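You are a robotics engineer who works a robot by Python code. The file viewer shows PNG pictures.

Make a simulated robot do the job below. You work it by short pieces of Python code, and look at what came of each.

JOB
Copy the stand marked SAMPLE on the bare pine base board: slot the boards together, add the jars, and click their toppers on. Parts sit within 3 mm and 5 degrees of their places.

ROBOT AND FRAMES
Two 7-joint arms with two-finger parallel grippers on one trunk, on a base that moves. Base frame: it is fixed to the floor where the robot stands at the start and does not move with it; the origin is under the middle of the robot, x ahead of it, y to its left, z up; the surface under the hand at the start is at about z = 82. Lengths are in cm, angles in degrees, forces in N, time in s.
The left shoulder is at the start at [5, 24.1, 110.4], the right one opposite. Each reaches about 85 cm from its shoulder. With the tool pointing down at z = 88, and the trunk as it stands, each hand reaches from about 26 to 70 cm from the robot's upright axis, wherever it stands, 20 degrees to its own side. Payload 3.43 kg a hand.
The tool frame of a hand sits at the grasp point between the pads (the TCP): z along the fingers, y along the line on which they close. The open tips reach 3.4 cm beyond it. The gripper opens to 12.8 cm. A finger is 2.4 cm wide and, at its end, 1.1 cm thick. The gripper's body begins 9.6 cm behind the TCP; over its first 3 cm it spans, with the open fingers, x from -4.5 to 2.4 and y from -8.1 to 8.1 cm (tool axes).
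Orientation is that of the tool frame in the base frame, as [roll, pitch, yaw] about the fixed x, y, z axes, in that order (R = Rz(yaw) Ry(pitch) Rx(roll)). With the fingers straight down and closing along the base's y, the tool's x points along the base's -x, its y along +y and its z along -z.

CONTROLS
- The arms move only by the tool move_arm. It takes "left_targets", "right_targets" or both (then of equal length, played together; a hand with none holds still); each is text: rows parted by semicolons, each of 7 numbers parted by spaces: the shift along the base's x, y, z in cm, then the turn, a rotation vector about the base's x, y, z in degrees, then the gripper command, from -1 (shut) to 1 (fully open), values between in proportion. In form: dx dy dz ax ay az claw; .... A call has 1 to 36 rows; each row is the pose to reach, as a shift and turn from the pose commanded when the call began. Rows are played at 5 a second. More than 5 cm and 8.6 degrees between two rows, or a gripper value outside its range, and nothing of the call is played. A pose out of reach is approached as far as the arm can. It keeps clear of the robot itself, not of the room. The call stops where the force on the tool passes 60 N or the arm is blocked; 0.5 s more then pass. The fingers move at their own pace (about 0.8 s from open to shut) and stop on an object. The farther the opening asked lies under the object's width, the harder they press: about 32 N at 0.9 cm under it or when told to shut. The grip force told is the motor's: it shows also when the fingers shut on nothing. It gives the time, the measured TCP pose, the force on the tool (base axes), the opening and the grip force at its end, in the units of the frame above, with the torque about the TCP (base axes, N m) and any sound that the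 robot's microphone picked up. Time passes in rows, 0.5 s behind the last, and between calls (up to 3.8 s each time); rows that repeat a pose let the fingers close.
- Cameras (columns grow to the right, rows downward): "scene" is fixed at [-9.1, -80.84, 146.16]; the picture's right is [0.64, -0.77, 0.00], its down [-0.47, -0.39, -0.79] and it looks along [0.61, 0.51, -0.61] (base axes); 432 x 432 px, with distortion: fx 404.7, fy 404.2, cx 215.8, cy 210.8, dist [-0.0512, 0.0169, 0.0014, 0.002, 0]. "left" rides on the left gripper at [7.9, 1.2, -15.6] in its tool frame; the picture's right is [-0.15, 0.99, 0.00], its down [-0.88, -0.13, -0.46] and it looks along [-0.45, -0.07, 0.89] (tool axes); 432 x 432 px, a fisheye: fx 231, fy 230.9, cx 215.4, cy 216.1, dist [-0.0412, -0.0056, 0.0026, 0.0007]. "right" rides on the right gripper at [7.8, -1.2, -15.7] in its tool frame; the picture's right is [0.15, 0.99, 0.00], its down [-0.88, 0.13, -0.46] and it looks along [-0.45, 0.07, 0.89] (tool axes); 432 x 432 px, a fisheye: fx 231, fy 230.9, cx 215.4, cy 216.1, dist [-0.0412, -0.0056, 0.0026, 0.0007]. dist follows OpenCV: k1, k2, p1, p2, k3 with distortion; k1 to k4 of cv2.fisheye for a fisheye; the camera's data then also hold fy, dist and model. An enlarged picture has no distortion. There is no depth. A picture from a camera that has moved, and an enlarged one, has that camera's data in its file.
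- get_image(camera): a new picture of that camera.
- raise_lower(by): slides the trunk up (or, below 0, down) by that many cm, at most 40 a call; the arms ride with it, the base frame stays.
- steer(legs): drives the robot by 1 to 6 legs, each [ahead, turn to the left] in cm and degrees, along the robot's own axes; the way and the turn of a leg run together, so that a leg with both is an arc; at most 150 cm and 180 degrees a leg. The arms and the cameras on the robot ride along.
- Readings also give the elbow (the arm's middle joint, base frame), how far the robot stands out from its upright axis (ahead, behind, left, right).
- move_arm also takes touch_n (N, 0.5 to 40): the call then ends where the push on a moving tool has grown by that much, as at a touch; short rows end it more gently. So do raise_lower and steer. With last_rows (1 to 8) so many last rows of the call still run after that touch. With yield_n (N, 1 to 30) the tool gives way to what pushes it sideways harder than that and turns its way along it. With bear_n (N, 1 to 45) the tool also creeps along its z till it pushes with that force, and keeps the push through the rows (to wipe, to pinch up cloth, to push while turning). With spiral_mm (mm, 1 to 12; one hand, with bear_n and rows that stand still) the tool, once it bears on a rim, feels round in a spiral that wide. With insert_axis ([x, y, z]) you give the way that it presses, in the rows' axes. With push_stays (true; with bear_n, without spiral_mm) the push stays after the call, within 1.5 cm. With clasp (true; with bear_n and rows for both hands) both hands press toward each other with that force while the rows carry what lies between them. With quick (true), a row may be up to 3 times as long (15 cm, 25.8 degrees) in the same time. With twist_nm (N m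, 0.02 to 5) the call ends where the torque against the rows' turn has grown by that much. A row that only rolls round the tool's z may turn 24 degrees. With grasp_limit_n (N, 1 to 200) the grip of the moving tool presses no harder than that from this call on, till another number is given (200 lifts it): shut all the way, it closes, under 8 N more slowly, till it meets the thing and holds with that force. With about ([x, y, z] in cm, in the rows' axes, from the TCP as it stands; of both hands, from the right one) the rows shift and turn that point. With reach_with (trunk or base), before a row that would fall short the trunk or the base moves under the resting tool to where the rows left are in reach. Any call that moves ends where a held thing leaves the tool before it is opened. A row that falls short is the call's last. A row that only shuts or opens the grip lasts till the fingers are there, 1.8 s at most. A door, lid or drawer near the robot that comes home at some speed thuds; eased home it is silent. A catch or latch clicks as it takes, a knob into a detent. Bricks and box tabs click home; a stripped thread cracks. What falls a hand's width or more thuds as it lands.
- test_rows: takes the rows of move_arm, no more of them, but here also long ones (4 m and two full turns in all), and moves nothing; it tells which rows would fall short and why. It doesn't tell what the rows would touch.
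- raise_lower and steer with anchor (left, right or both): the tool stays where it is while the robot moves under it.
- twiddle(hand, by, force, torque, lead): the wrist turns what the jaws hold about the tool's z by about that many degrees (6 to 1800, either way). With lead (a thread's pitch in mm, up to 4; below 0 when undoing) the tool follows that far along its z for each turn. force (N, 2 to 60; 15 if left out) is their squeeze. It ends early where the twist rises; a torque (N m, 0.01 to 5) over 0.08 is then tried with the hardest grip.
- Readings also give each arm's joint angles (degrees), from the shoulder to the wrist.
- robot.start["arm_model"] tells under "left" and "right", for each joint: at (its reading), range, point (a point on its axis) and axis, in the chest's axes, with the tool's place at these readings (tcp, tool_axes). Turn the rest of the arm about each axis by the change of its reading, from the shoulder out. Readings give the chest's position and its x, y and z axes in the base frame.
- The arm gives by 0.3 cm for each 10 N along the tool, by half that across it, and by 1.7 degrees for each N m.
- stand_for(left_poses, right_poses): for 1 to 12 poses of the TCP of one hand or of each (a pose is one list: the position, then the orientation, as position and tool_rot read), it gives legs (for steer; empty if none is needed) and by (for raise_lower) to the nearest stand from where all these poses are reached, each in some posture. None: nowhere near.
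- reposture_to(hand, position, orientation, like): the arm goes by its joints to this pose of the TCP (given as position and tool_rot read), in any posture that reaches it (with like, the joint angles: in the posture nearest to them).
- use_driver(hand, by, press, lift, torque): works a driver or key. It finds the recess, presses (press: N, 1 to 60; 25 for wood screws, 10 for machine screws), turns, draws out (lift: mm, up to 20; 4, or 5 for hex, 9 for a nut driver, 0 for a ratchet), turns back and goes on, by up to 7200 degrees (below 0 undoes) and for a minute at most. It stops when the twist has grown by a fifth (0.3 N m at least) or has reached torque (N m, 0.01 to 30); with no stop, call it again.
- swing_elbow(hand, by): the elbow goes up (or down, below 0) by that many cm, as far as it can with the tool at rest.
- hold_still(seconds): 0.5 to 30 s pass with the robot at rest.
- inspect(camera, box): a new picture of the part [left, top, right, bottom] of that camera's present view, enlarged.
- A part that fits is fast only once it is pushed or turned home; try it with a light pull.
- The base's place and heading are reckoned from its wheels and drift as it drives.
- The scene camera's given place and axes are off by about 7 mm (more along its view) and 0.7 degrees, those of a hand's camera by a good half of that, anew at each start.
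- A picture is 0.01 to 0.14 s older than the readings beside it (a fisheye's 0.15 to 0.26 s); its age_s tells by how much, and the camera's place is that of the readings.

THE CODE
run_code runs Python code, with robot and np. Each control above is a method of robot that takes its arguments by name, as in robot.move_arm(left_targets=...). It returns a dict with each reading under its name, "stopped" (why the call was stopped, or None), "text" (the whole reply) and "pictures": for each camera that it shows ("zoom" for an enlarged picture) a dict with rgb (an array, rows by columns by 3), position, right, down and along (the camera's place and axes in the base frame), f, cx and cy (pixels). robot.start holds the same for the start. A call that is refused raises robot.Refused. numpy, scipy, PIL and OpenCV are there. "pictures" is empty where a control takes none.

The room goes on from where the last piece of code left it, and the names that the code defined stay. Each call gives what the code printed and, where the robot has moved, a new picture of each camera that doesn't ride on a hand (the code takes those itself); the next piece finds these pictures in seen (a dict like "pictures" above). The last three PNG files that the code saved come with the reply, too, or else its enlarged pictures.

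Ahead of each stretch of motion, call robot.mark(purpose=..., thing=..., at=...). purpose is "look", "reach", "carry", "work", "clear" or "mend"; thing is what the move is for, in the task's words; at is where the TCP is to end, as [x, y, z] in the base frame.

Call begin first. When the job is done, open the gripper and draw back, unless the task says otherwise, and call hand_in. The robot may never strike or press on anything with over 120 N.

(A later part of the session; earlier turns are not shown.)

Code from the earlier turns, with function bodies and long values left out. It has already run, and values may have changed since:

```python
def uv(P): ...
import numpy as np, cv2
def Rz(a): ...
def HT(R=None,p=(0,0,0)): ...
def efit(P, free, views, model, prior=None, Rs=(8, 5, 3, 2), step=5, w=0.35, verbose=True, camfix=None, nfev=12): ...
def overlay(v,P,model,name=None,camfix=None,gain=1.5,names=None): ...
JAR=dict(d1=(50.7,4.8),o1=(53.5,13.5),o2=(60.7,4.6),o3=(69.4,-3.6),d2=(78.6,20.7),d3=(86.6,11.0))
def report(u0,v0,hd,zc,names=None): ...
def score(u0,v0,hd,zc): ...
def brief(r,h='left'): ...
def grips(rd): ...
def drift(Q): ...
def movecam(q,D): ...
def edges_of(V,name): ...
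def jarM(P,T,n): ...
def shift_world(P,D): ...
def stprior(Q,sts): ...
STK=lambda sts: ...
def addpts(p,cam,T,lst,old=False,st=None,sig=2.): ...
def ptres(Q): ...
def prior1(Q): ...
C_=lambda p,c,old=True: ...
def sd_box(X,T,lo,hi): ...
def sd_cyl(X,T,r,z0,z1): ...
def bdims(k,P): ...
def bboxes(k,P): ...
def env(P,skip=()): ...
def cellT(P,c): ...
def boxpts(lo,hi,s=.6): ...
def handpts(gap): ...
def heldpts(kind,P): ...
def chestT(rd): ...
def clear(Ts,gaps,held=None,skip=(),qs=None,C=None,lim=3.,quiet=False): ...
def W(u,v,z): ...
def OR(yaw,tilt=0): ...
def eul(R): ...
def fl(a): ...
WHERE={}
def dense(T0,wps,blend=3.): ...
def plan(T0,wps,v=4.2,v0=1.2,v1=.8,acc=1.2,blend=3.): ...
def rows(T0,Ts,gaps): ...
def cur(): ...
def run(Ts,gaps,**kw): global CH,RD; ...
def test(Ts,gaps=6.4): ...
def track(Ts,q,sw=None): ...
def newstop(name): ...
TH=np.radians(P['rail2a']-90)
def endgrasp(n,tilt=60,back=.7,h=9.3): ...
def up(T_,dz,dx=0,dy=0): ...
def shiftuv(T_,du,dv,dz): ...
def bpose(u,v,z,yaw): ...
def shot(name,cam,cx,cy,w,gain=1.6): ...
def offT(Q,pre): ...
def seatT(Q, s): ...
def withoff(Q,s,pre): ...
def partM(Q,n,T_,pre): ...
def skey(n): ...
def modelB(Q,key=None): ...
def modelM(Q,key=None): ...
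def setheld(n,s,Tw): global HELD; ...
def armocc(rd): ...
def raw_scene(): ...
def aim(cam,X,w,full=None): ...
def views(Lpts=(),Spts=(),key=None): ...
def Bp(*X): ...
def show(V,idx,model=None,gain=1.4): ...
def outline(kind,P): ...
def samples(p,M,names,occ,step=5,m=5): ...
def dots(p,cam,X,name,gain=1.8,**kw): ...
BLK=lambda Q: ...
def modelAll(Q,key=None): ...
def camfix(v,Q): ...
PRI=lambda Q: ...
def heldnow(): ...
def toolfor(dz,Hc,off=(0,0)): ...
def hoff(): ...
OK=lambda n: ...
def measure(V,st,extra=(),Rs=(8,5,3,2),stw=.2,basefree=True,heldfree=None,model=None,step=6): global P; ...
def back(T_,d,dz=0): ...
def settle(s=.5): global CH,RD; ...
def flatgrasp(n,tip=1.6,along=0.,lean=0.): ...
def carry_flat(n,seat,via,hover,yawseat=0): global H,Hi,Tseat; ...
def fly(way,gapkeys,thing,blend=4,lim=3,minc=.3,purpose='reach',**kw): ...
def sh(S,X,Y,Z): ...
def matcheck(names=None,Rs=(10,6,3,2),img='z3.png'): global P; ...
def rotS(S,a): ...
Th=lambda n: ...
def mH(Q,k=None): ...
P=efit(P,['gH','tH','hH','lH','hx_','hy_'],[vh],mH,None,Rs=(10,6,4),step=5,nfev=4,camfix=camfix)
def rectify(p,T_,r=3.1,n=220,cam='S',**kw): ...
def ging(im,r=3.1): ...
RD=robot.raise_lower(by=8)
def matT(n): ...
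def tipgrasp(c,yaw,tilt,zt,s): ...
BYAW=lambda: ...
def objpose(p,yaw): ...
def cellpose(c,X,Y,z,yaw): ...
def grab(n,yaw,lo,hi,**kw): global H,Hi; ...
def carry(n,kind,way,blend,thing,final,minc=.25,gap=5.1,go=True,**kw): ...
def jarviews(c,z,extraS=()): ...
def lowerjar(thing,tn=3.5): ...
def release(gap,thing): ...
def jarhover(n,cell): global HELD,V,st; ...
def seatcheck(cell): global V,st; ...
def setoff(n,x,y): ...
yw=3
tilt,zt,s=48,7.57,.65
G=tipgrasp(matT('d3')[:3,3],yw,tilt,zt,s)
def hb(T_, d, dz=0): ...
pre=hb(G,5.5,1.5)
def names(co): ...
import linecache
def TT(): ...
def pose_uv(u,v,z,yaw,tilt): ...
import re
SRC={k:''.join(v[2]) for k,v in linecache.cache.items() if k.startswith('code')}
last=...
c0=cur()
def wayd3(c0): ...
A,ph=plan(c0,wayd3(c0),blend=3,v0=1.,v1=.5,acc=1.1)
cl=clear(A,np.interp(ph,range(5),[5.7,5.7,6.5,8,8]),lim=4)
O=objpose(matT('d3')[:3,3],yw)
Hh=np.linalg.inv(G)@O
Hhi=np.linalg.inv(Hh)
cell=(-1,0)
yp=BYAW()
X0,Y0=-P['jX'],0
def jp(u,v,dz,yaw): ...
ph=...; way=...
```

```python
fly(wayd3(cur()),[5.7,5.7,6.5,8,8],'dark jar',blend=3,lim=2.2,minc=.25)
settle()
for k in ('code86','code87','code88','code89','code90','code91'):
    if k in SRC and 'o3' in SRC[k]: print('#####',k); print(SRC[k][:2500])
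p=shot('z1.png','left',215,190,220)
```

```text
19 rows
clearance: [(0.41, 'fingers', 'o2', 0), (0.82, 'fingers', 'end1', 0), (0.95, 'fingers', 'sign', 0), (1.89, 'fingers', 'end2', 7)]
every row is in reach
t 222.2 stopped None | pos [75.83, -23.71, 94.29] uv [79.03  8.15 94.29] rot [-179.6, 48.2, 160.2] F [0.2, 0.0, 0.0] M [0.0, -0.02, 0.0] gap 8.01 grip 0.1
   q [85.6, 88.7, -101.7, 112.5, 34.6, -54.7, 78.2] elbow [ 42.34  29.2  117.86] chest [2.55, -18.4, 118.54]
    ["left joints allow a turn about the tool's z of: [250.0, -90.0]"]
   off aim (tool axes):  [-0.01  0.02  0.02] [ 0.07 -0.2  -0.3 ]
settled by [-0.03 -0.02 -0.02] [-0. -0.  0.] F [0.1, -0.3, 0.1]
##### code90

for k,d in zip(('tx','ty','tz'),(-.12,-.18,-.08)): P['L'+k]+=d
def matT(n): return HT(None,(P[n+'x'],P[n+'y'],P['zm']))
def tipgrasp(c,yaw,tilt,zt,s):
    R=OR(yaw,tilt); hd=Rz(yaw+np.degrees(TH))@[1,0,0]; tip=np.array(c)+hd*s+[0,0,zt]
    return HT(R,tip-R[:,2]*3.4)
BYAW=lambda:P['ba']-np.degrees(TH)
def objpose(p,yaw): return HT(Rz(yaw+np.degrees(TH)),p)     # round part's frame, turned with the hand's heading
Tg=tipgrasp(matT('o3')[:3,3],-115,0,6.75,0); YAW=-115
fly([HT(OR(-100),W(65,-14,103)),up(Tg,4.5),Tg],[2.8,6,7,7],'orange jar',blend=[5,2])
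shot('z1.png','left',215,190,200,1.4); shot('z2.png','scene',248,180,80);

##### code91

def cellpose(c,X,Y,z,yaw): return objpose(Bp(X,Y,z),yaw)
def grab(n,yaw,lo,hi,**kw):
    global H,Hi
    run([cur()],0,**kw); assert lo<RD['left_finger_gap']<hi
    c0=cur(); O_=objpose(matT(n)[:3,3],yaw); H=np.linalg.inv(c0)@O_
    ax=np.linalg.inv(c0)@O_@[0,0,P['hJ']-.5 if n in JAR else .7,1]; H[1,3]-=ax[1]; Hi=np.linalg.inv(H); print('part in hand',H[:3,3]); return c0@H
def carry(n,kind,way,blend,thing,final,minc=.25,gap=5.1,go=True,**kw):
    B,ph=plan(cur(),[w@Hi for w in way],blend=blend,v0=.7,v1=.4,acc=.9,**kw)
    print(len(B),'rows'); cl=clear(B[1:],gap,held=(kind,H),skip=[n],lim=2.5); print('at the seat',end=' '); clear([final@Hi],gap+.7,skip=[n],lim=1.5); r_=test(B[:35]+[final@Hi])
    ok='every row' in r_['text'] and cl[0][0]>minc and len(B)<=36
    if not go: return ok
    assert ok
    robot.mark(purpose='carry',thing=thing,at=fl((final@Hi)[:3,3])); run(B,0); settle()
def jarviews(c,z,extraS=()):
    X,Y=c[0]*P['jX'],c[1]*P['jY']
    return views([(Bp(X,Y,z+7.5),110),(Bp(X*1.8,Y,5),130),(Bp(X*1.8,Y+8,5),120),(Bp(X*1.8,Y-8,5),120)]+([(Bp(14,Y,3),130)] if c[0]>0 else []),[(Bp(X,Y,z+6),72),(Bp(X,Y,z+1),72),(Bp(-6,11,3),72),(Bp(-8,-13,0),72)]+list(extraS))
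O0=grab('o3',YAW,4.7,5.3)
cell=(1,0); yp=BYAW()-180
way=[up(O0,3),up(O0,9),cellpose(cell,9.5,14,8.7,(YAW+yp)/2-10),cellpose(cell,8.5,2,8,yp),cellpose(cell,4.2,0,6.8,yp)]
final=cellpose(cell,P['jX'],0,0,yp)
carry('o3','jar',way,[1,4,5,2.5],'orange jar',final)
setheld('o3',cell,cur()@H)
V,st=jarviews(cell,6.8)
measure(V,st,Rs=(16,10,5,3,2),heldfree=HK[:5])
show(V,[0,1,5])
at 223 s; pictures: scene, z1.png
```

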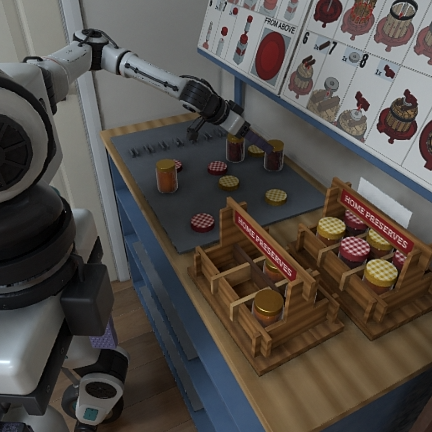

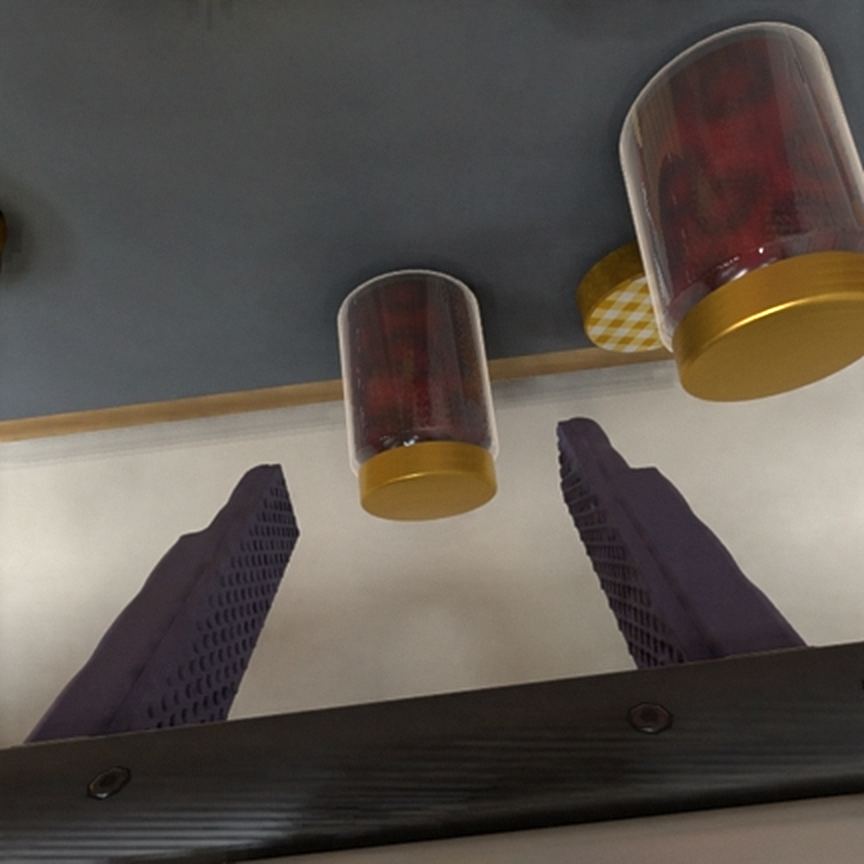

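```python
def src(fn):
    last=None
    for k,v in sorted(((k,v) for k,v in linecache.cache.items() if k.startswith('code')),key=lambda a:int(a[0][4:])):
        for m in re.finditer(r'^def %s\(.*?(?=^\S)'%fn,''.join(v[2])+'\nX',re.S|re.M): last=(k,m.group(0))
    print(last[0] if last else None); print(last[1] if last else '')
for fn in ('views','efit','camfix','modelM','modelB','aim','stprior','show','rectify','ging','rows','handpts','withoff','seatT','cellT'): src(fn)
```

```text
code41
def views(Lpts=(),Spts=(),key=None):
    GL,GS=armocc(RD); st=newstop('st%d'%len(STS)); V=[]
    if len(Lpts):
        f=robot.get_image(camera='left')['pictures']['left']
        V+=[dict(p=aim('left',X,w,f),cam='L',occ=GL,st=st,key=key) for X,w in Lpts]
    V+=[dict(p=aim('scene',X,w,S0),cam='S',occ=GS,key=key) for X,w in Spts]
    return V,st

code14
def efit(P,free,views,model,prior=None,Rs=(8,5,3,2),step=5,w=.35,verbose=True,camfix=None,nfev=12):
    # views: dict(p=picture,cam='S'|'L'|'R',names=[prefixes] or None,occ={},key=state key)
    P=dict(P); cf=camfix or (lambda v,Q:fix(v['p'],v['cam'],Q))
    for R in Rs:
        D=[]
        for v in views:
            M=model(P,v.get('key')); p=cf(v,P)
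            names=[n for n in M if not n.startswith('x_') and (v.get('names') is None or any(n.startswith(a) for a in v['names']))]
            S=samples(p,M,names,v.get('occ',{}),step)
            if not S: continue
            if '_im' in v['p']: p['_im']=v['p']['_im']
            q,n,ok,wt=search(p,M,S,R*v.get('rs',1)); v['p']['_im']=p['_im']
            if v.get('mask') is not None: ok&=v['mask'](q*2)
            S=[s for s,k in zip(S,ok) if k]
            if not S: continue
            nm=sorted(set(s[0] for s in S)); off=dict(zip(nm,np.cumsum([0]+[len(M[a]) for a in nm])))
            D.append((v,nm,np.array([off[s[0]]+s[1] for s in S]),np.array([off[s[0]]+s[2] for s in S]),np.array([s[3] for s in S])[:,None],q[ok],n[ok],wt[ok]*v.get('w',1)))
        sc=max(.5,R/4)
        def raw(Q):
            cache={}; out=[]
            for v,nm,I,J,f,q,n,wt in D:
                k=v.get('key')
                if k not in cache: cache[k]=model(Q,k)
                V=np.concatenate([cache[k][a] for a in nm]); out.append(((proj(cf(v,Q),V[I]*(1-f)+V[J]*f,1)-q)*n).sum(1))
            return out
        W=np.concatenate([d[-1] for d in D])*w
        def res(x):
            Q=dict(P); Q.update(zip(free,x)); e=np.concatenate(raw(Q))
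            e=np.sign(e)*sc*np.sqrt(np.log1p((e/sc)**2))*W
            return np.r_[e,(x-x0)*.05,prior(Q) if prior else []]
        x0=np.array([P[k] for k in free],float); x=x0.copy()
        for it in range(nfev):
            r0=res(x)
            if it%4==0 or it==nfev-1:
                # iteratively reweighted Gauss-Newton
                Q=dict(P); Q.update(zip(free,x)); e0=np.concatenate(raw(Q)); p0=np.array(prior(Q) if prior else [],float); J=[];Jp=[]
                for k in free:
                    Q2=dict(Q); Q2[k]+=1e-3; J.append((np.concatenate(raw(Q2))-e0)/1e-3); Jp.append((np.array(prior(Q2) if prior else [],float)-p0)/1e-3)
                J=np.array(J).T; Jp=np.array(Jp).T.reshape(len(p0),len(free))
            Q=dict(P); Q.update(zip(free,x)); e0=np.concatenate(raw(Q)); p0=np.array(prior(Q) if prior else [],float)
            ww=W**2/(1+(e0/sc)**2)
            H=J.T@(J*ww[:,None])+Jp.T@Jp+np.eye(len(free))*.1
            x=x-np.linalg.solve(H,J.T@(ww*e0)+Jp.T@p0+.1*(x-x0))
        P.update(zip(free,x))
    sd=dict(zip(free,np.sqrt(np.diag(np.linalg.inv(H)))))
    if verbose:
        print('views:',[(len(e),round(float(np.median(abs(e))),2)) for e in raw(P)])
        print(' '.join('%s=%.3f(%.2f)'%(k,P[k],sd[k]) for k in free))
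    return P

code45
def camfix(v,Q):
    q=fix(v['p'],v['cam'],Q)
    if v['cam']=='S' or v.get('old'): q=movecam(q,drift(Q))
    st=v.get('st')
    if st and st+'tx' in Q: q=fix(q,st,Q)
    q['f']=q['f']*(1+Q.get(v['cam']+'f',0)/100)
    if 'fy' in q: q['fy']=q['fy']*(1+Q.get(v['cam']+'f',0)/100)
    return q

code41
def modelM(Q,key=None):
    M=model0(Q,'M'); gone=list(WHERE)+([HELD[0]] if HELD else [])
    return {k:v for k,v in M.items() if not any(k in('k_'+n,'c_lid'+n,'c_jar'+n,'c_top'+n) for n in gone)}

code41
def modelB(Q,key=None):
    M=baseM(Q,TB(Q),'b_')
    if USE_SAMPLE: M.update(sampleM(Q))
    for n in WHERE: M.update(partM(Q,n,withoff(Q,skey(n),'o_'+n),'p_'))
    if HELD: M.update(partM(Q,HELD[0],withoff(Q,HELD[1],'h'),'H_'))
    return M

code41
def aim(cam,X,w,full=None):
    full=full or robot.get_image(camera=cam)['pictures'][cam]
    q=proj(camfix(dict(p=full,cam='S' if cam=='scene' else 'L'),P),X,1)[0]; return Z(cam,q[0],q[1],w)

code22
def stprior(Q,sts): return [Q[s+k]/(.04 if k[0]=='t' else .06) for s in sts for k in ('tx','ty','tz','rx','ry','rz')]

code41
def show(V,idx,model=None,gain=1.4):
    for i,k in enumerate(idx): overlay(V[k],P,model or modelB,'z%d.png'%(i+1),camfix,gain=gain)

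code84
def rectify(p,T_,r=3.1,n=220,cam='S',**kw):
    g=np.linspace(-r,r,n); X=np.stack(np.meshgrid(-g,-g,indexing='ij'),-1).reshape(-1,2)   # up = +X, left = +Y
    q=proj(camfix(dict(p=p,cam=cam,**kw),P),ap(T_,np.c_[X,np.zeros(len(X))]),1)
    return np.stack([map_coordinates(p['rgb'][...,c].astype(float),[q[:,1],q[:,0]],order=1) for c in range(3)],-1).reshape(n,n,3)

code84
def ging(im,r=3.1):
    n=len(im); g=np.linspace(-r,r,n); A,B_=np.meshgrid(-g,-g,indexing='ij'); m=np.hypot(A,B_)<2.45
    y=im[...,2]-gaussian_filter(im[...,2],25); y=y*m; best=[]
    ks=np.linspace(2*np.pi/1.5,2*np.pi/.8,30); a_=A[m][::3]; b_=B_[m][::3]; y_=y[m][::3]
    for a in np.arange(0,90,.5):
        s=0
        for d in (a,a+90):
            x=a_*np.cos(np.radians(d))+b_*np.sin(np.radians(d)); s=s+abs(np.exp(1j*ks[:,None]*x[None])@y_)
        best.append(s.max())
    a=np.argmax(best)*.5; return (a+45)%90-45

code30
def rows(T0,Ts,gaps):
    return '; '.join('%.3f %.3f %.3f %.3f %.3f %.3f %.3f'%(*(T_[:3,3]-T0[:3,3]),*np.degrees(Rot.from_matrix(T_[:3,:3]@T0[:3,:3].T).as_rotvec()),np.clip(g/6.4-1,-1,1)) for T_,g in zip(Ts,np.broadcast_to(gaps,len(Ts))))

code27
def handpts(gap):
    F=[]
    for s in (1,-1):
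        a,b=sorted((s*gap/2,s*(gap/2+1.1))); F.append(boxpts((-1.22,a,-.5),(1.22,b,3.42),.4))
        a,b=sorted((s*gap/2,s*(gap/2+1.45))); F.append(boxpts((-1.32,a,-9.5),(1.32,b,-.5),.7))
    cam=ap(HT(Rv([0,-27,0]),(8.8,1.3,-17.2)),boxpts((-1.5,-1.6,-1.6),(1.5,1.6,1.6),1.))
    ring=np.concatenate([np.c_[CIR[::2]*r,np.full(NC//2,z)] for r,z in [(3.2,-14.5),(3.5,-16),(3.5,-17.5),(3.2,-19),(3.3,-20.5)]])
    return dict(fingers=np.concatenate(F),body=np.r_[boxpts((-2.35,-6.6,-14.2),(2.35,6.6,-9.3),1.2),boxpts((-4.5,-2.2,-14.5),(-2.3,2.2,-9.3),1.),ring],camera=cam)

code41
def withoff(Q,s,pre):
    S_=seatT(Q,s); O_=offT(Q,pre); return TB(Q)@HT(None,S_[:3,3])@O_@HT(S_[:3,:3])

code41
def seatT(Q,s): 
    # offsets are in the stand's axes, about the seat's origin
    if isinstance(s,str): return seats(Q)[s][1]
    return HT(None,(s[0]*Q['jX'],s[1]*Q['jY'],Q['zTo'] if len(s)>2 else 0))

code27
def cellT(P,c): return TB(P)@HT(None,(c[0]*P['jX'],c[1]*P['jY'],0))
at 223 s; pictures: none, as the robot has not moved
```

```python
def handmeas(names_,w=90,upd=True,img=True):
    global P
    GL,GS=armocc(RD); f=robot.get_image(camera='left')['pictures']['left']; P0=dict(P)
    V=[dict(p=aim('left',[P[n+'x'],P[n+'y'],P['zm']+(4.5 if n in JAR else 1)],w,f),cam='L',occ=GL,names=['c_lid'+n,'c_jar'+n,'c_top'+n]) for n in names_]
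    Q=efit(P,[n+k for n in names_ for k in 'xy'],V,modelM,None,Rs=(12,8,4,2),step=4,nfev=4,camfix=camfix)
    for n in names_: print(n,'uv',uv([Q[n+'x'],Q[n+'y'],0])[0,:2].round(2),'moved',uv([Q[n+'x']-P0[n+'x'],Q[n+'y']-P0[n+'y'],0])[0,:2].round(2))
    if img:
        for i,v in enumerate(V[:3]): overlay(v,Q,modelM,'z%d.png'%(i+1),camfix,gain=1.4)
    if upd: P=Q
    return Q,V
Q,V=handmeas(['d3','d2','y3'],110,upd=False)
```

```text
views: [(138, 0.39), (136, 0.3), (34, 0.11)]
d3x=82.646(0.06) d3y=-26.346(0.03) d2x=79.233(0.04) d2y=-14.425(0.01) y3x=86.490(0.06) y3y=-17.369(0.03)
d3 uv [86.33  8.41] moved [-0.04 -0.1 ]
d2 uv [78.49 18.02] moved [-0.1  -0.12]
y3 uv [86.32 18.18] moved [-0.18 -0.12]
at 223 s; pictures: z1.png, z2.png, z3.png
```

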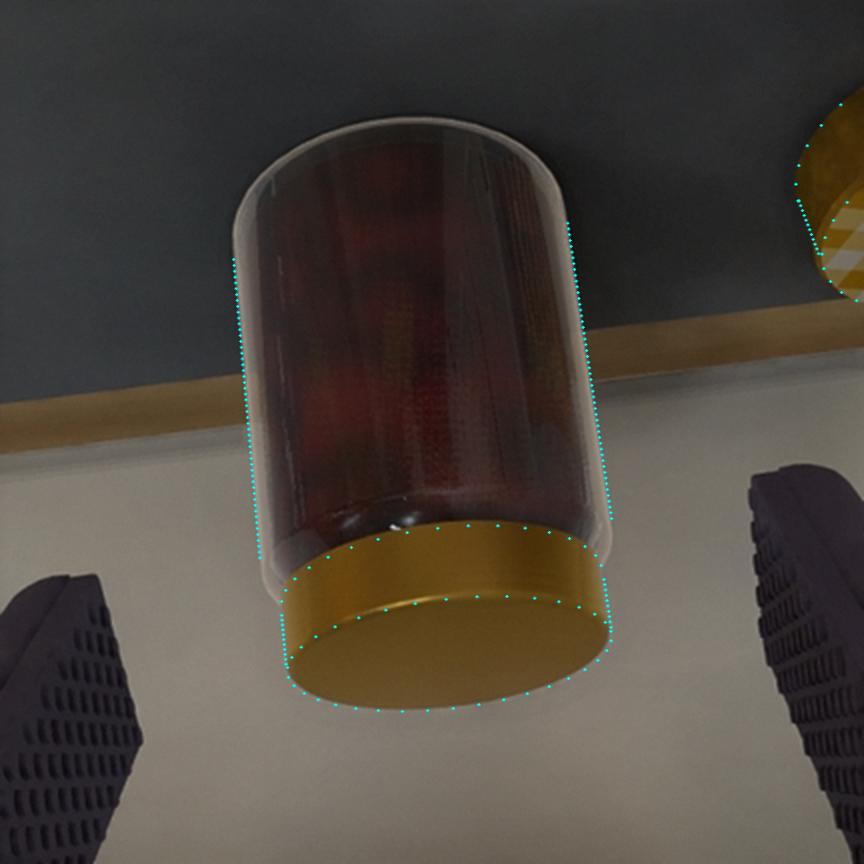

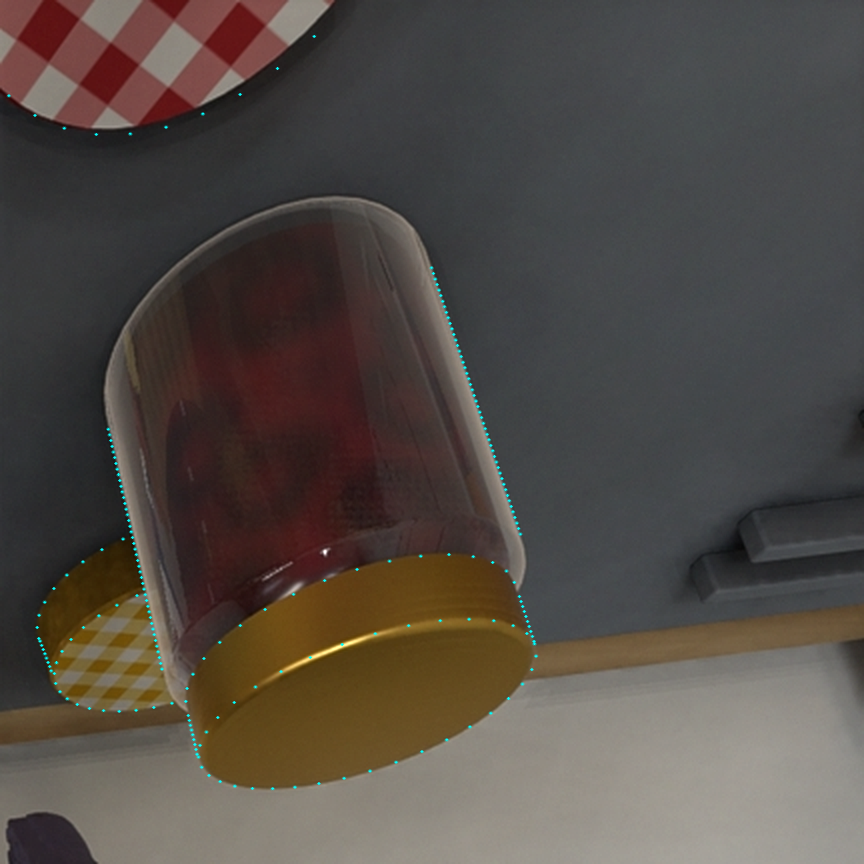

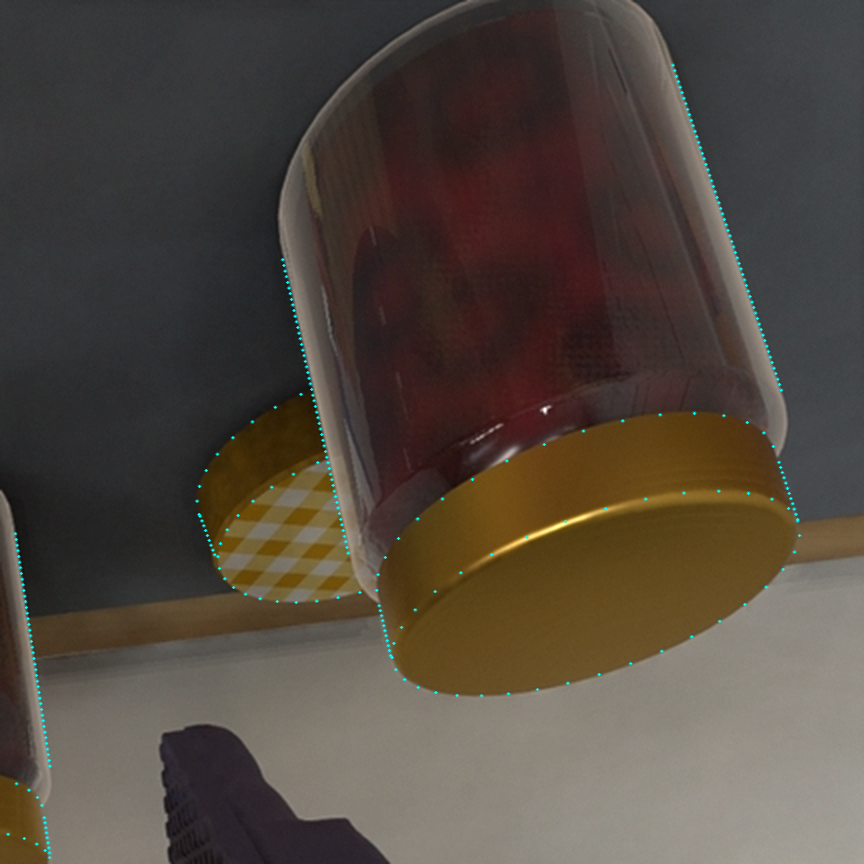

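```python
for n in ('d3',):
    P[n+'x'],P[n+'y']=Q[n+'x'],Q[n+'y']
G=tipgrasp(matT('d3')[:3,3],yw,tilt,zt,s)
fly([G],[8,7],'dark jar',blend=1,lim=3)
O=grab('d3',yw,4.8,5.3)
p=shot('z1.png','left',215,190,160); p=shot('z2.png','scene',270,150,72)
cell=(-1,0); yp=BYAW(); X0,Y0=-P['jX'],0; ym=27
final=cellpose(cell,X0,Y0,0,yp)
way=[jp(85.3,8.3,1.2,3),jp(76,5,4,3),jp(61,-10.5,9,ym),cellpose(cell,-7.9,15,8.4,ym),cellpose(cell,-7.6,7.5,8.4,(ym+3)/2),cellpose(cell,X0-.9,.8,8.2,yp),cellpose(cell,X0-.5,Y0,6.8,yp)]
print(carry('d3','jar',way,3,'dark jar',final,go=False))
```

```text
4 rows
clearance: [(0.73, 'fingers', 'd3', 3), (2.71, 'body', 'ledge', 3), (2.93, 'fingers', 'd2', 0)]
every row is in reach
t 223.9 stopped None | pos [80.83, -25.64, 92.74] uv [84.39  8.35 92.74] rot [-179.7, 48.1, 160.1] F [-0.1, -0.2, -1.1] M [-0.02, 0.01, -0.01] gap 7.02 grip 0.0
   q [83.8, 81.0, -101.2, 98.5, 37.8, -48.7, 74.8] elbow [ 45.62  26.54 117.24] chest [2.56, -18.4, 118.54]
    ["left joints allow a turn about the tool's z of: [250.0, -100.0]"]
   off aim (tool axes):  [ 0.09  0.03 -0.02] [ 0.04 -0.1  -0.23]
t 225.1 stopped None | pos [80.86, -25.64, 92.75] uv [84.42  8.36 92.75] rot [179.9, 48.2, 159.9] F [0.0, -0.1, 0.2] M [-0.07, -0.04, 0.0] gap 5.01 grip 31.8
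   q [83.7, 80.9, -101.1, 98.5, 37.4, -49.0, 74.9] elbow [ 45.63  26.82 117.47] chest [2.56, -18.39, 118.54]
    ["left joints allow a turn about the tool's z of: [250.0, -100.0]"]
   off aim (tool axes):  [-0.03  0.01  0.01] [-0.25 -0.1   0.13]
part in hand [ 6.02 -0.01  7.96]
20 rows
clearance: [(0.78, 'held', 'rail1', 18), (0.85, 'held', 'div1', 18), (0.85, 'held', 'div2', 18), (0.9, 'held', 'sign', 18), (1.18, 'held', 'spine', 18), (1.58, 'held', 'mat', 0), (1.76, 'fingers', 'sign', 11), (1.76, 'held', 'o2', 18), (2.0, 'held', 'end2', 13), (2.16, 'fingers', 'end2', 11)]
at the seat clearance: [(0.54, 'fingers', 'o2', 0), (0.55, 'fingers', 'div2', 0), (0.56, 'fingers', 'div1', 0)]
every row is in reach
True
at 225 s; pictures: scene, z1.png, z2.png
```

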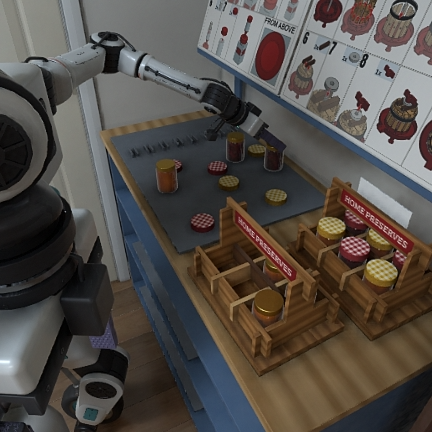

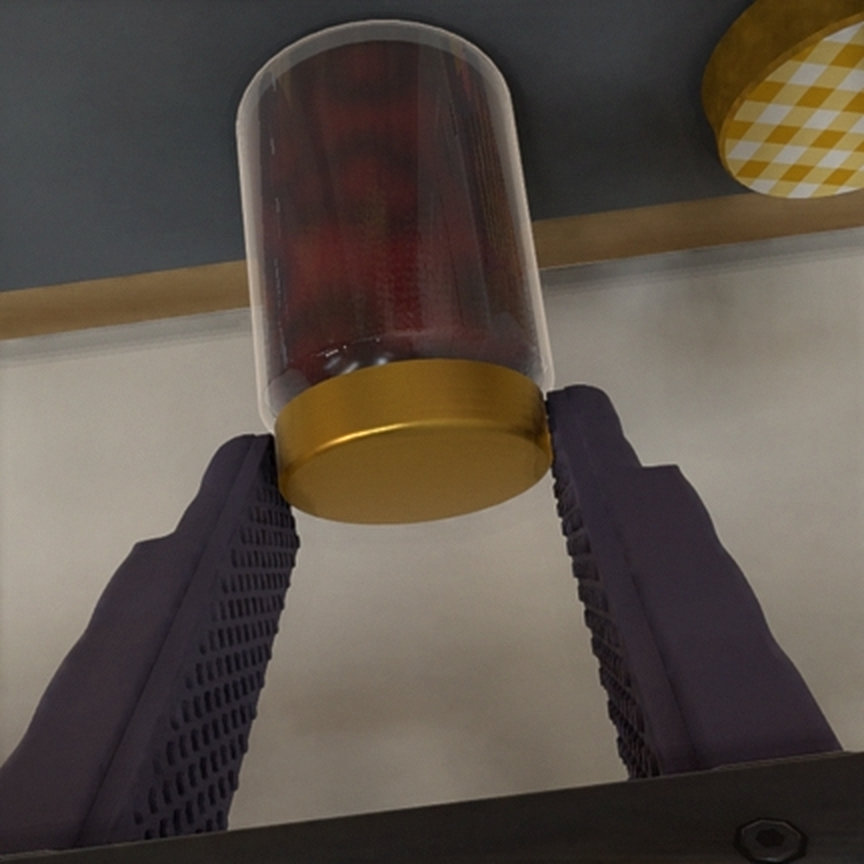

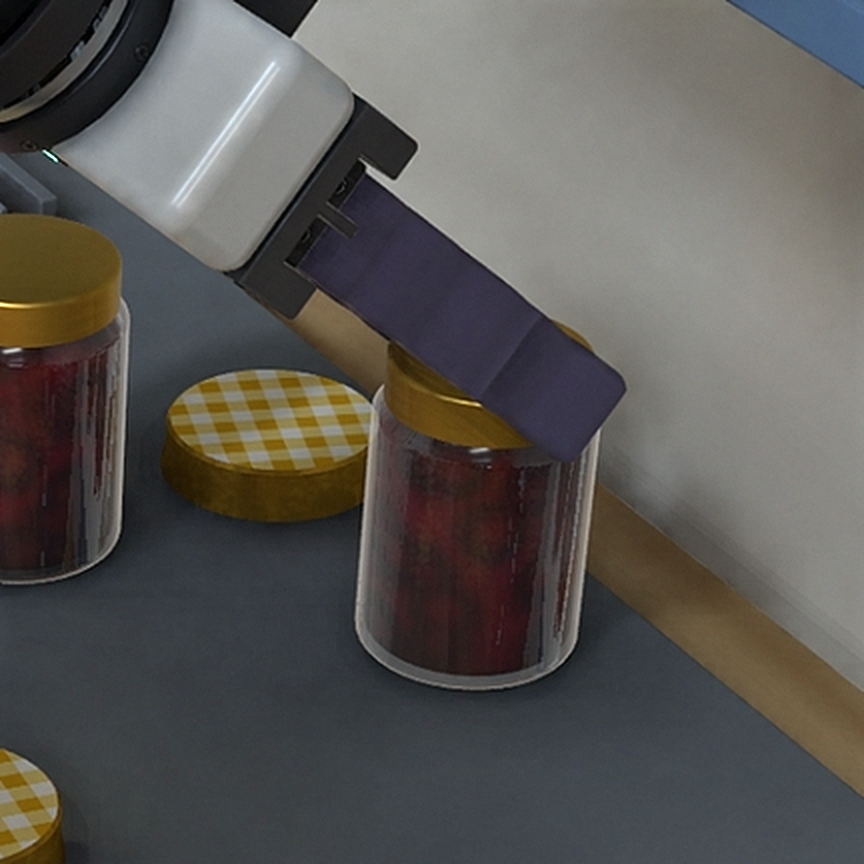

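```python
carry('d3','jar',way,3,'dark jar',final)
jarhover('d3',cell)
```

```text
20 rows
clearance: [(0.78, 'held', 'rail1', 18), (0.85, 'held', 'div1', 18), (0.85, 'held', 'div2', 18), (0.9, 'held', 'sign', 18), (1.18, 'held', 'spine', 18), (1.58, 'held', 'mat', 0), (1.76, 'fingers', 'sign', 11), (1.76, 'held', 'o2', 18), (2.0, 'held', 'end2', 13), (2.16, 'fingers', 'end2', 11)]
at the seat clearance: [(0.54, 'fingers', 'o2', 0), (0.55, 'fingers', 'div2', 0), (0.56, 'fingers', 'div1', 0)]
every row is in reach
t 229.5 stopped None | pos [33.42, -50.99, 100.29] uv [ 50.83 -33.66 100.29] rot [179.6, 48.3, 159.6] F [-0.1, 0.8, -2.9] M [0.0, 0.04, 0.01] gap 5.01 grip 31.6
   q [120.0, -6.0, -117.9, 109.2, 79.3, -90.2, 142.2] elbow [ 47.14 -14.36 133.31] chest [2.57, -18.42, 118.59]
    ["left joints allow a turn about the tool's z of: [310.0, -40.0]"]
   off aim (tool axes):  [-0.04 -0.05  0.04] [-0.   -0.1   0.27]
settled by [-0.01  0.03  0.02] [-0.03  0.1   0.07] F [0.2, -0.8, -1.8]
by arm [np.float64(-0.46), np.float64(0.02), np.float64(6.83)] [-0. -0.  1.]
views: [(374, 0.5), (794, 0.24), (550, 0.26), (592, 0.33), (423, 0.32), (541, 0.34), (295, 0.36), (425, 0.25)]
Hx=-0.580(0.02) Hy=0.021(0.01) Hz=6.794(0.02) st32tx=0.067(0.04) st32ty=-0.022(0.02) st32tz=0.008(0.01) st32rx=0.087(0.05) st32ry=0.003(0.06) st32rz=0.078(0.06) bxx=39.092(0.00) byy=-53.003(0.01) ba=-20.145(0.03)
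at 230 s; pictures: scene, z1.png, z2.png
```

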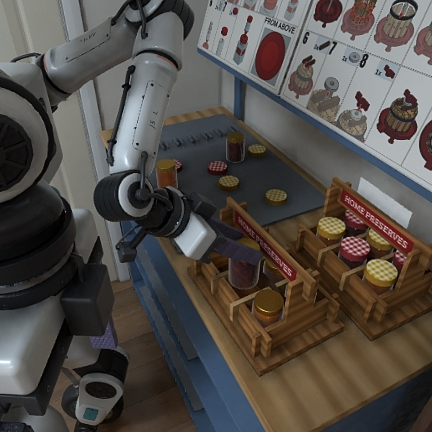

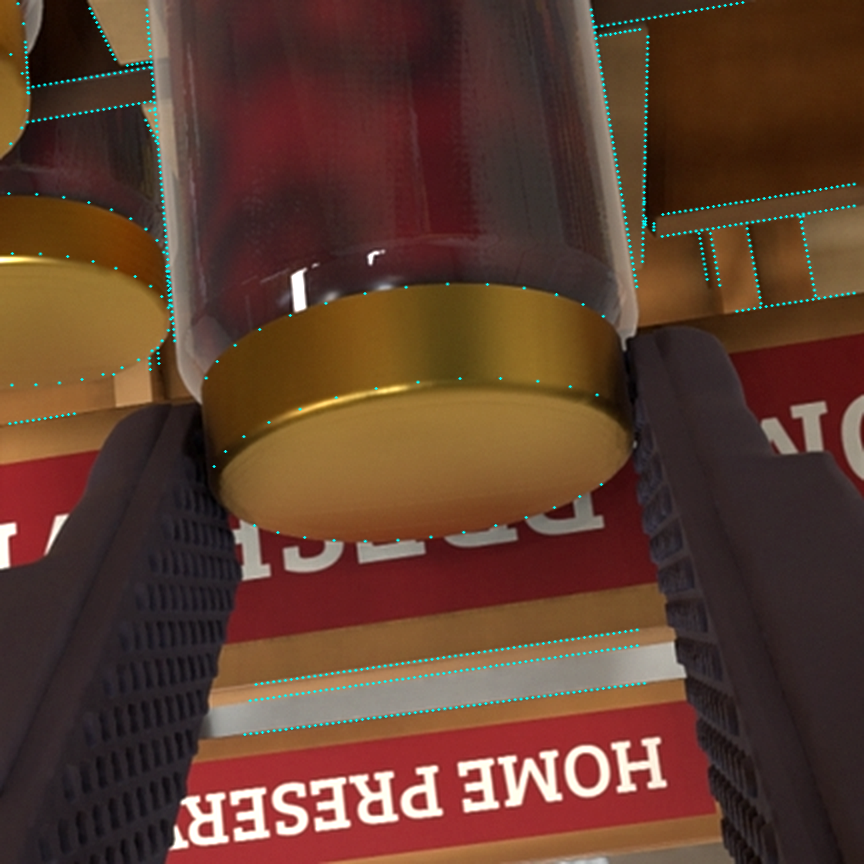

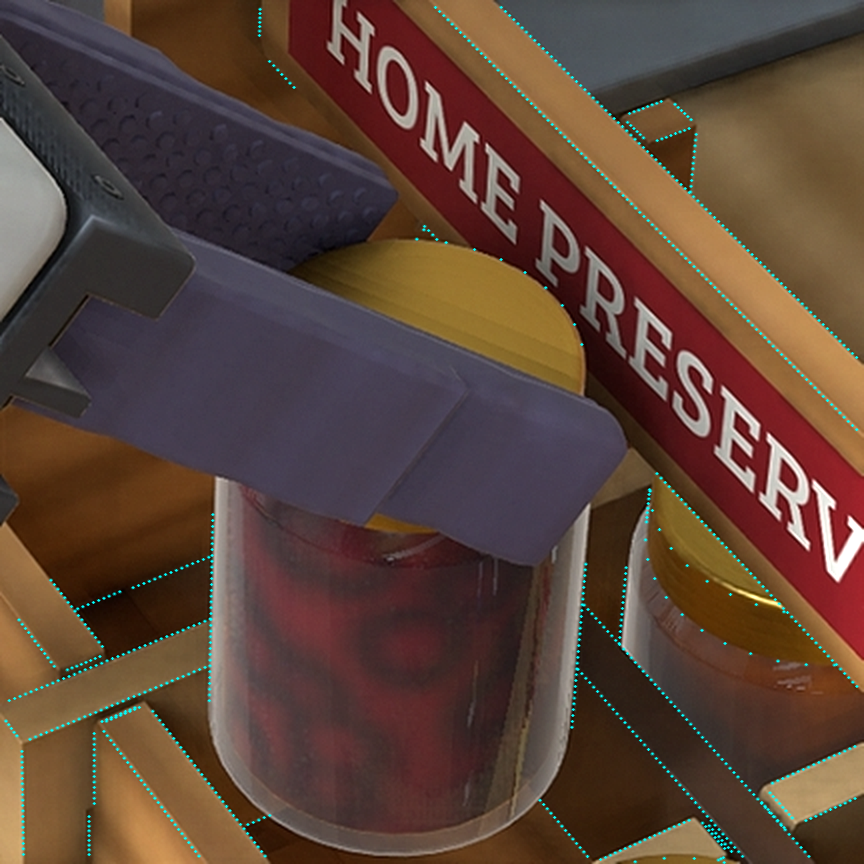

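```python
c0=cur(); r_=test([sh(c0,.58,0,-z) for z in (.4,2,4,6,7.1)])
assert 'every row' in r_['text']
lowerjar('dark jar')
seatcheck(cell)
```

```text
every row is in reach
clearance: [(0.27, 'fingers', 'div2', 8), (0.31, 'fingers', 'div1', 8), (0.81, 'fingers', 'o2', 8)]
t 233.9 stopped stopped in row 9 (left hand): the force on the tool changed by as much as was asked; the commanded pose now lies on the row's line, as far along as the tool got | pos [34.05, -51.23, 93.65] uv [ 51.51 -33.63  93.65] rot [179.7, 48.1, 159.7] F [-0.4, 0.4, -2.6] M [0.05, 0.05, -0.03] gap 5.01 grip 31.4
   q [109.5, -7.8, -122.9, 106.4, 70.6, -90.1, 146.4] elbow [ 48.51 -15.74 127.88] chest [2.56, -18.41, 118.56]
    ["left joints allow a turn about the tool's z of: [140.0, -40.0]", "stopped in row 9 (left hand): the force on the tool changed by as much as was asked; the commanded pose now lies on the row's line, as far along as the tool got"]
   off aim (tool axes):  [-0.4  -0.01 -0.2 ] [ 0.05  0.1  -0.13]
jar by arm [-3.44 -0.04  0.16] [ 0. -0.  1.] went -6.659999999999997 of -6.793741816347151
views: [(594, 0.56), (613, 0.39), (634, 0.39), (611, 0.39), (499, 0.41), (543, 0.33), (74, 0.37), (424, 0.24)]
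Hx=0.030(0.04) Hy=-0.061(0.01) Hz=0.124(0.03) st33tx=-0.071(0.02) st33ty=0.115(0.01) st33tz=0.117(0.01) st33rx=0.090(0.04) st33ry=0.064(0.05) st33rz=-0.005(0.04) bxx=39.095(0.00) byy=-53.004(0.01) ba=-20.157(0.03)
at 234 s; pictures: scene, z1.png, z2.png
```

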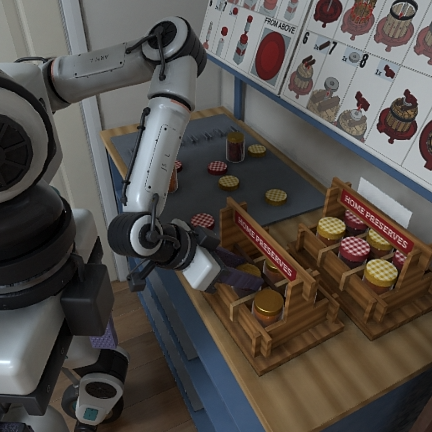

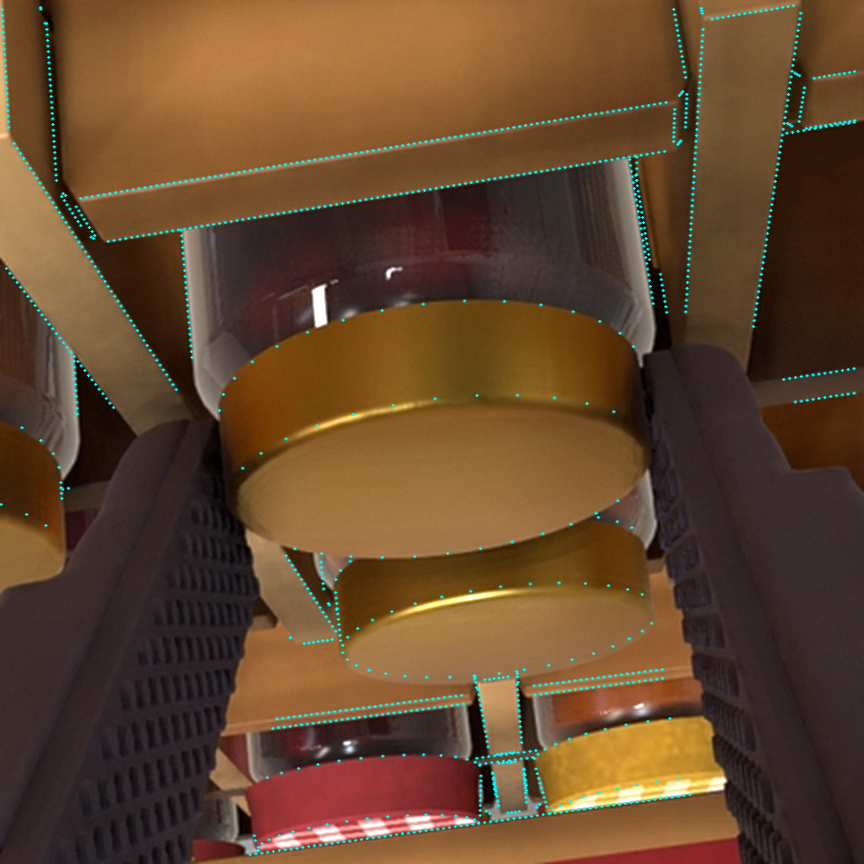

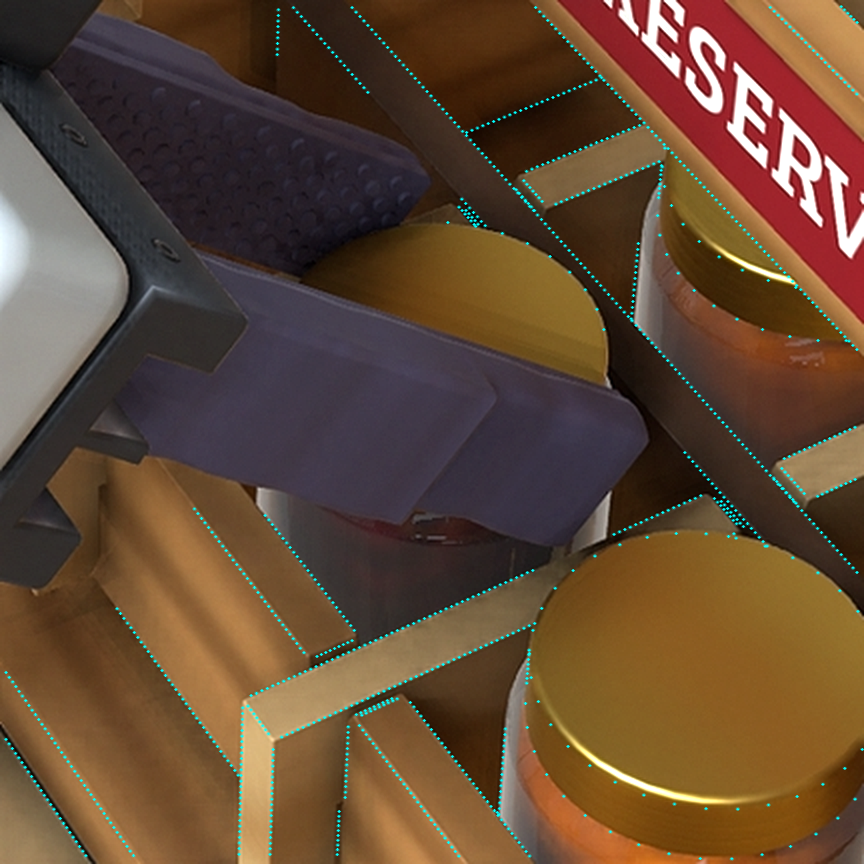

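```python
WHERE['d3']=cell; HELD=None; setoff('d3',P['Hx'],P['Hy'])
yw=22; G=tipgrasp(matT('o1')[:3,3],yw,0,6.75,0)
def wayo1(c0): return [sh(c0,-1,0,3.6),pose_uv(48.3,-21,98.3,14,14),pose_uv(52,-3,98.8,22,0),up(G,5),G]
c0=cur(); gk=[5.8,5.8,6.2,7,7,7]
A,ph=plan(c0,wayo1(c0),blend=3,v0=1.,v1=.5,acc=1.1); print(len(A)); cl=clear(A,np.interp(ph,range(6),gk),lim=3); r_=test(A)
if 'every row' in r_['text'] and cl[0][0]>.25 and not [c for c in cl if c[2] in('end2','sign') and c[0]<1.3]:
    release(5.8,'dark jar')
    fly(wayo1(cur()),gk,'orange jar',blend=3,lim=2.2,minc=.2); settle()
    print('off',(np.linalg.inv(G)@cur())[:3,3])
    p=shot('z1.png','left',215,230,200)
```

```text
18
clearance: [(0.44, 'fingers', 'd3', 0), (0.77, 'fingers', 'o1', 17), (0.77, 'fingers', 'o2', 0), (1.86, 'fingers', 'end2', 7), (2.13, 'fingers', 'div2', 0), (2.16, 'fingers', 'div1', 0), (2.49, 'fingers', 'sign', 1)]
every row is in reach
t 234.4 stopped None | pos [34.07, -51.25, 93.67] uv [ 51.53 -33.64  93.67] rot [179.7, 48.1, 159.7] F [0.2, -0.2, -0.7] M [0.01, 0.0, -0.01] gap 5.82 grip 0.1
   q [109.5, -7.7, -122.9, 106.3, 70.5, -90.1, 146.4] elbow [ 48.51 -15.74 127.88] chest [2.56, -18.4, 118.57]
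    ["left joints allow a turn about the tool's z of: [140.0, -40.0]"]
   off aim (tool axes):  [-0.03 -0.01  0.01] [ 0.  0. -0.]
18 rows
clearance: [(0.44, 'fingers', 'd3', 0), (0.76, 'fingers', 'o2', 0), (0.77, 'fingers', 'o1', 17), (1.86, 'fingers', 'end2', 7), (2.15, 'fingers', 'div2', 0), (2.18, 'fingers', 'div1', 0)]
every row is in reach
t 238.5 stopped None | pos [54.15, -10.39, 92.99] uv [53.85 11.83 92.99] rot [-179.9, 0.0, 178.6] F [0.1, 0.5, 0.0] M [-0.01, 0.01, 0.0] gap 6.92 grip 0.0
   q [119.3, 111.0, -117.2, 129.2, 82.4, -96.7, 70.1] elbow [ 32.5   32.9  113.38] chest [2.66, -18.4, 118.86]
    ["left joints allow a turn about the tool's z of: [240.0, -100.0]"]
   off aim (tool axes):  [ 0.13 -0.02  0.11] [0.1  0.   0.15]
settled by [-0.01 -0.02  0.02] [-0. -0. -0.] F [0.1, 0.0, -0.1]
off [ 0.14 -0.04  0.09]
at 239 s; pictures: scene, z1.png
```

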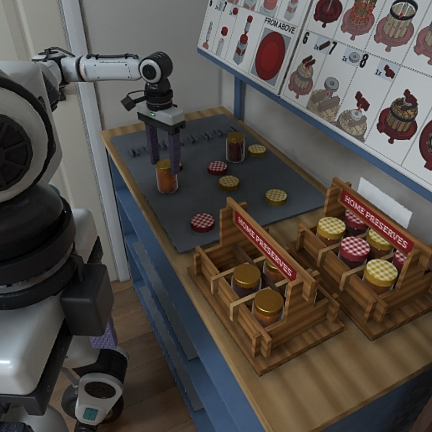

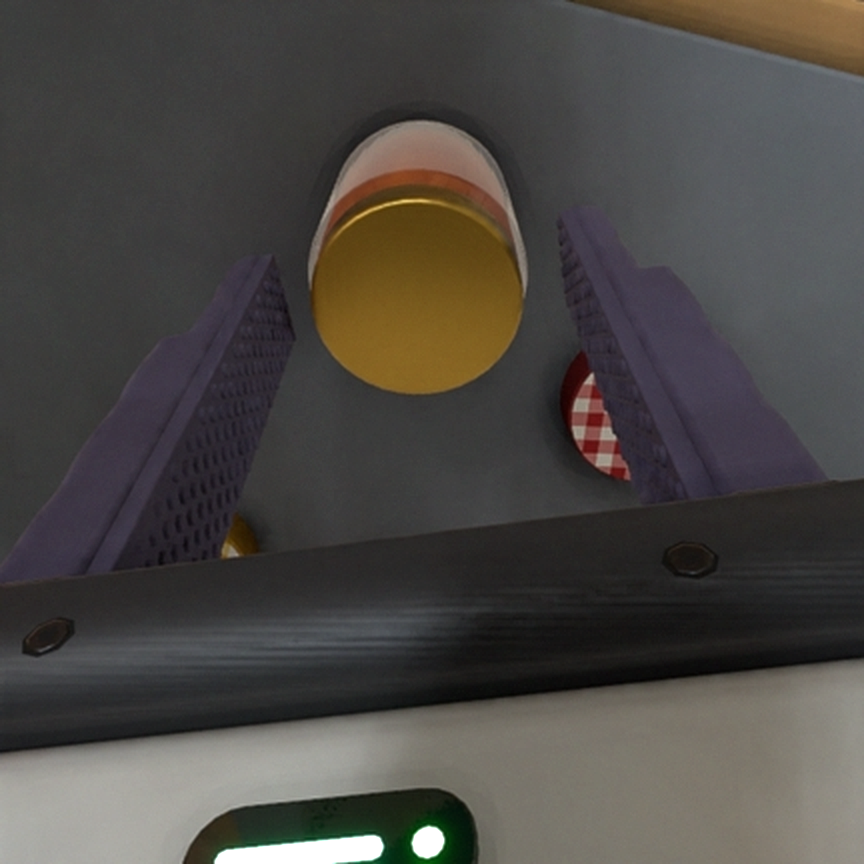

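```python
robot.mark(purpose='reach',thing='orange jar',at=fl(cur()[:3,3]))
O=grab('o1',yw,4.8,5.3)
cell=(-1,1); yp=BYAW()+19; X0,Y0=cell[0]*P['jX'],cell[1]*P['jY']
final=cellpose(cell,X0,Y0,0,yp)
way=[up(O,4.5),cellpose(cell,-7.6,18,8.8,yp),cellpose(cell,-7.7,Y0-.1,8.8,yp),cellpose(cell,X0-.5,Y0,6.8,yp)]
ok=carry('o1','jar',way,[3,3,2],'orange jar',final,go=False); print(ok)
```

```text
t 240.2 stopped None | pos [53.98, -10.41, 93.08] uv [53.71 11.74 93.08] rot [-179.9, 0.0, 178.6] F [-0.3, -0.3, 1.1] M [0.01, -0.01, -0.01] gap 5.02 grip 31.6
   q [119.3, 110.9, -117.2, 129.3, 82.4, -96.7, 70.2] elbow [ 32.5   32.9  113.38] chest [2.67, -18.4, 118.86]
    ["left joints allow a turn about the tool's z of: [240.0, -100.0]"]
   off aim (tool axes):  [ 0.16 -0.   -0.07] [-0. -0. -0.]
part in hand [-0.3   0.01 10.13]
15 rows
clearance: [(0.63, 'held', 'end2', 13), (0.78, 'held', 'rail1', 13), (0.85, 'held', 'div1', 13), (0.9, 'held', 'sign', 13), (1.18, 'held', 'spine', 13), (1.28, 'fingers', 'end2', 13), (1.66, 'fingers', 'sign', 13), (1.76, 'held', 'd3', 13)]
at the seat clearance: [(0.39, 'fingers', 'd3', 0), (0.66, 'fingers', 'div1', 0), (0.71, 'fingers', 'end2', 0), (0.83, 'fingers', 'rail1', 0), (0.84, 'fingers', 'sign', 0), (1.24, 'fingers', 'spine', 0)]
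every row is in reach
True
at 240 s; pictures: scene
```

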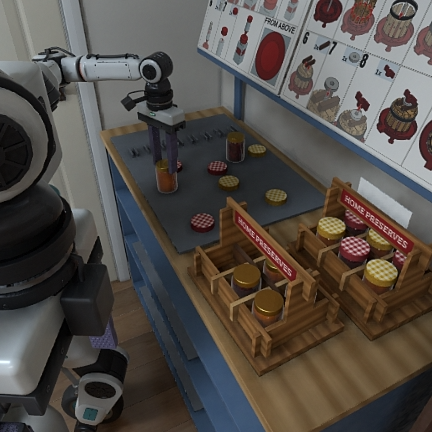

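```python
carry('o1','jar',way,[3,3,2],'orange jar',final)
jarhover('o1',cell)
```

```text
15 rows
clearance: [(0.63, 'held', 'end2', 13), (0.78, 'held', 'rail1', 13), (0.85, 'held', 'div1', 13), (0.9, 'held', 'sign', 13), (1.18, 'held', 'spine', 13), (1.28, 'fingers', 'end2', 13), (1.66, 'fingers', 'sign', 13), (1.76, 'held', 'd3', 13)]
at the seat clearance: [(0.39, 'fingers', 'd3', 0), (0.66, 'fingers', 'div1', 0), (0.71, 'fingers', 'end2', 0), (0.83, 'fingers', 'rail1', 0), (0.84, 'fingers', 'sign', 0), (1.24, 'fingers', 'spine', 0)]
every row is in reach
t 243.7 stopped None | pos [37.56, -44.59, 100.65] uv [ 52.11 -26.14 100.65] rot [-179.9, 0.0, 179.0] F [-0.4, 1.1, -2.9] M [-0.02, -0.01, -0.01] gap 5.02 grip 32.1
   q [113.1, 30.7, -107.5, 105.9, 107.8, -79.8, 121.0] elbow [ 54.62   3.7  128.99] chest [2.61, -18.47, 118.43]
    ["left joints allow a turn about the tool's z of: [290.0, -70.0]"]
   off aim (tool axes):  [-0.14  0.11 -0.04] [ 0.   -0.   -0.31]
settled by [ 0.   -0.01  0.03] [-0. -0. -0.] F [0.0, -0.7, -2.6]
by arm [np.float64(-0.4), np.float64(0.14), np.float64(6.87)] [ 0. -0.  1.]
views: [(279, 0.45), (532, 0.37), (197, 0.4), (842, 0.5), (406, 0.23), (612, 0.29), (553, 0.31), (425, 0.28)]
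Hx=-0.403(0.02) Hy=0.262(0.02) Hz=6.642(0.03) st34tx=0.091(0.04) st34ty=0.013(0.04) st34tz=0.040(0.03) st34rx=-0.185(0.08) st34ry=0.089(0.08) st34rz=-0.005(0.05) bxx=39.093(0.00) byy=-53.000(0.01) ba=-20.137(0.02)
at 244 s; pictures: scene, z1.png, z2.png
```

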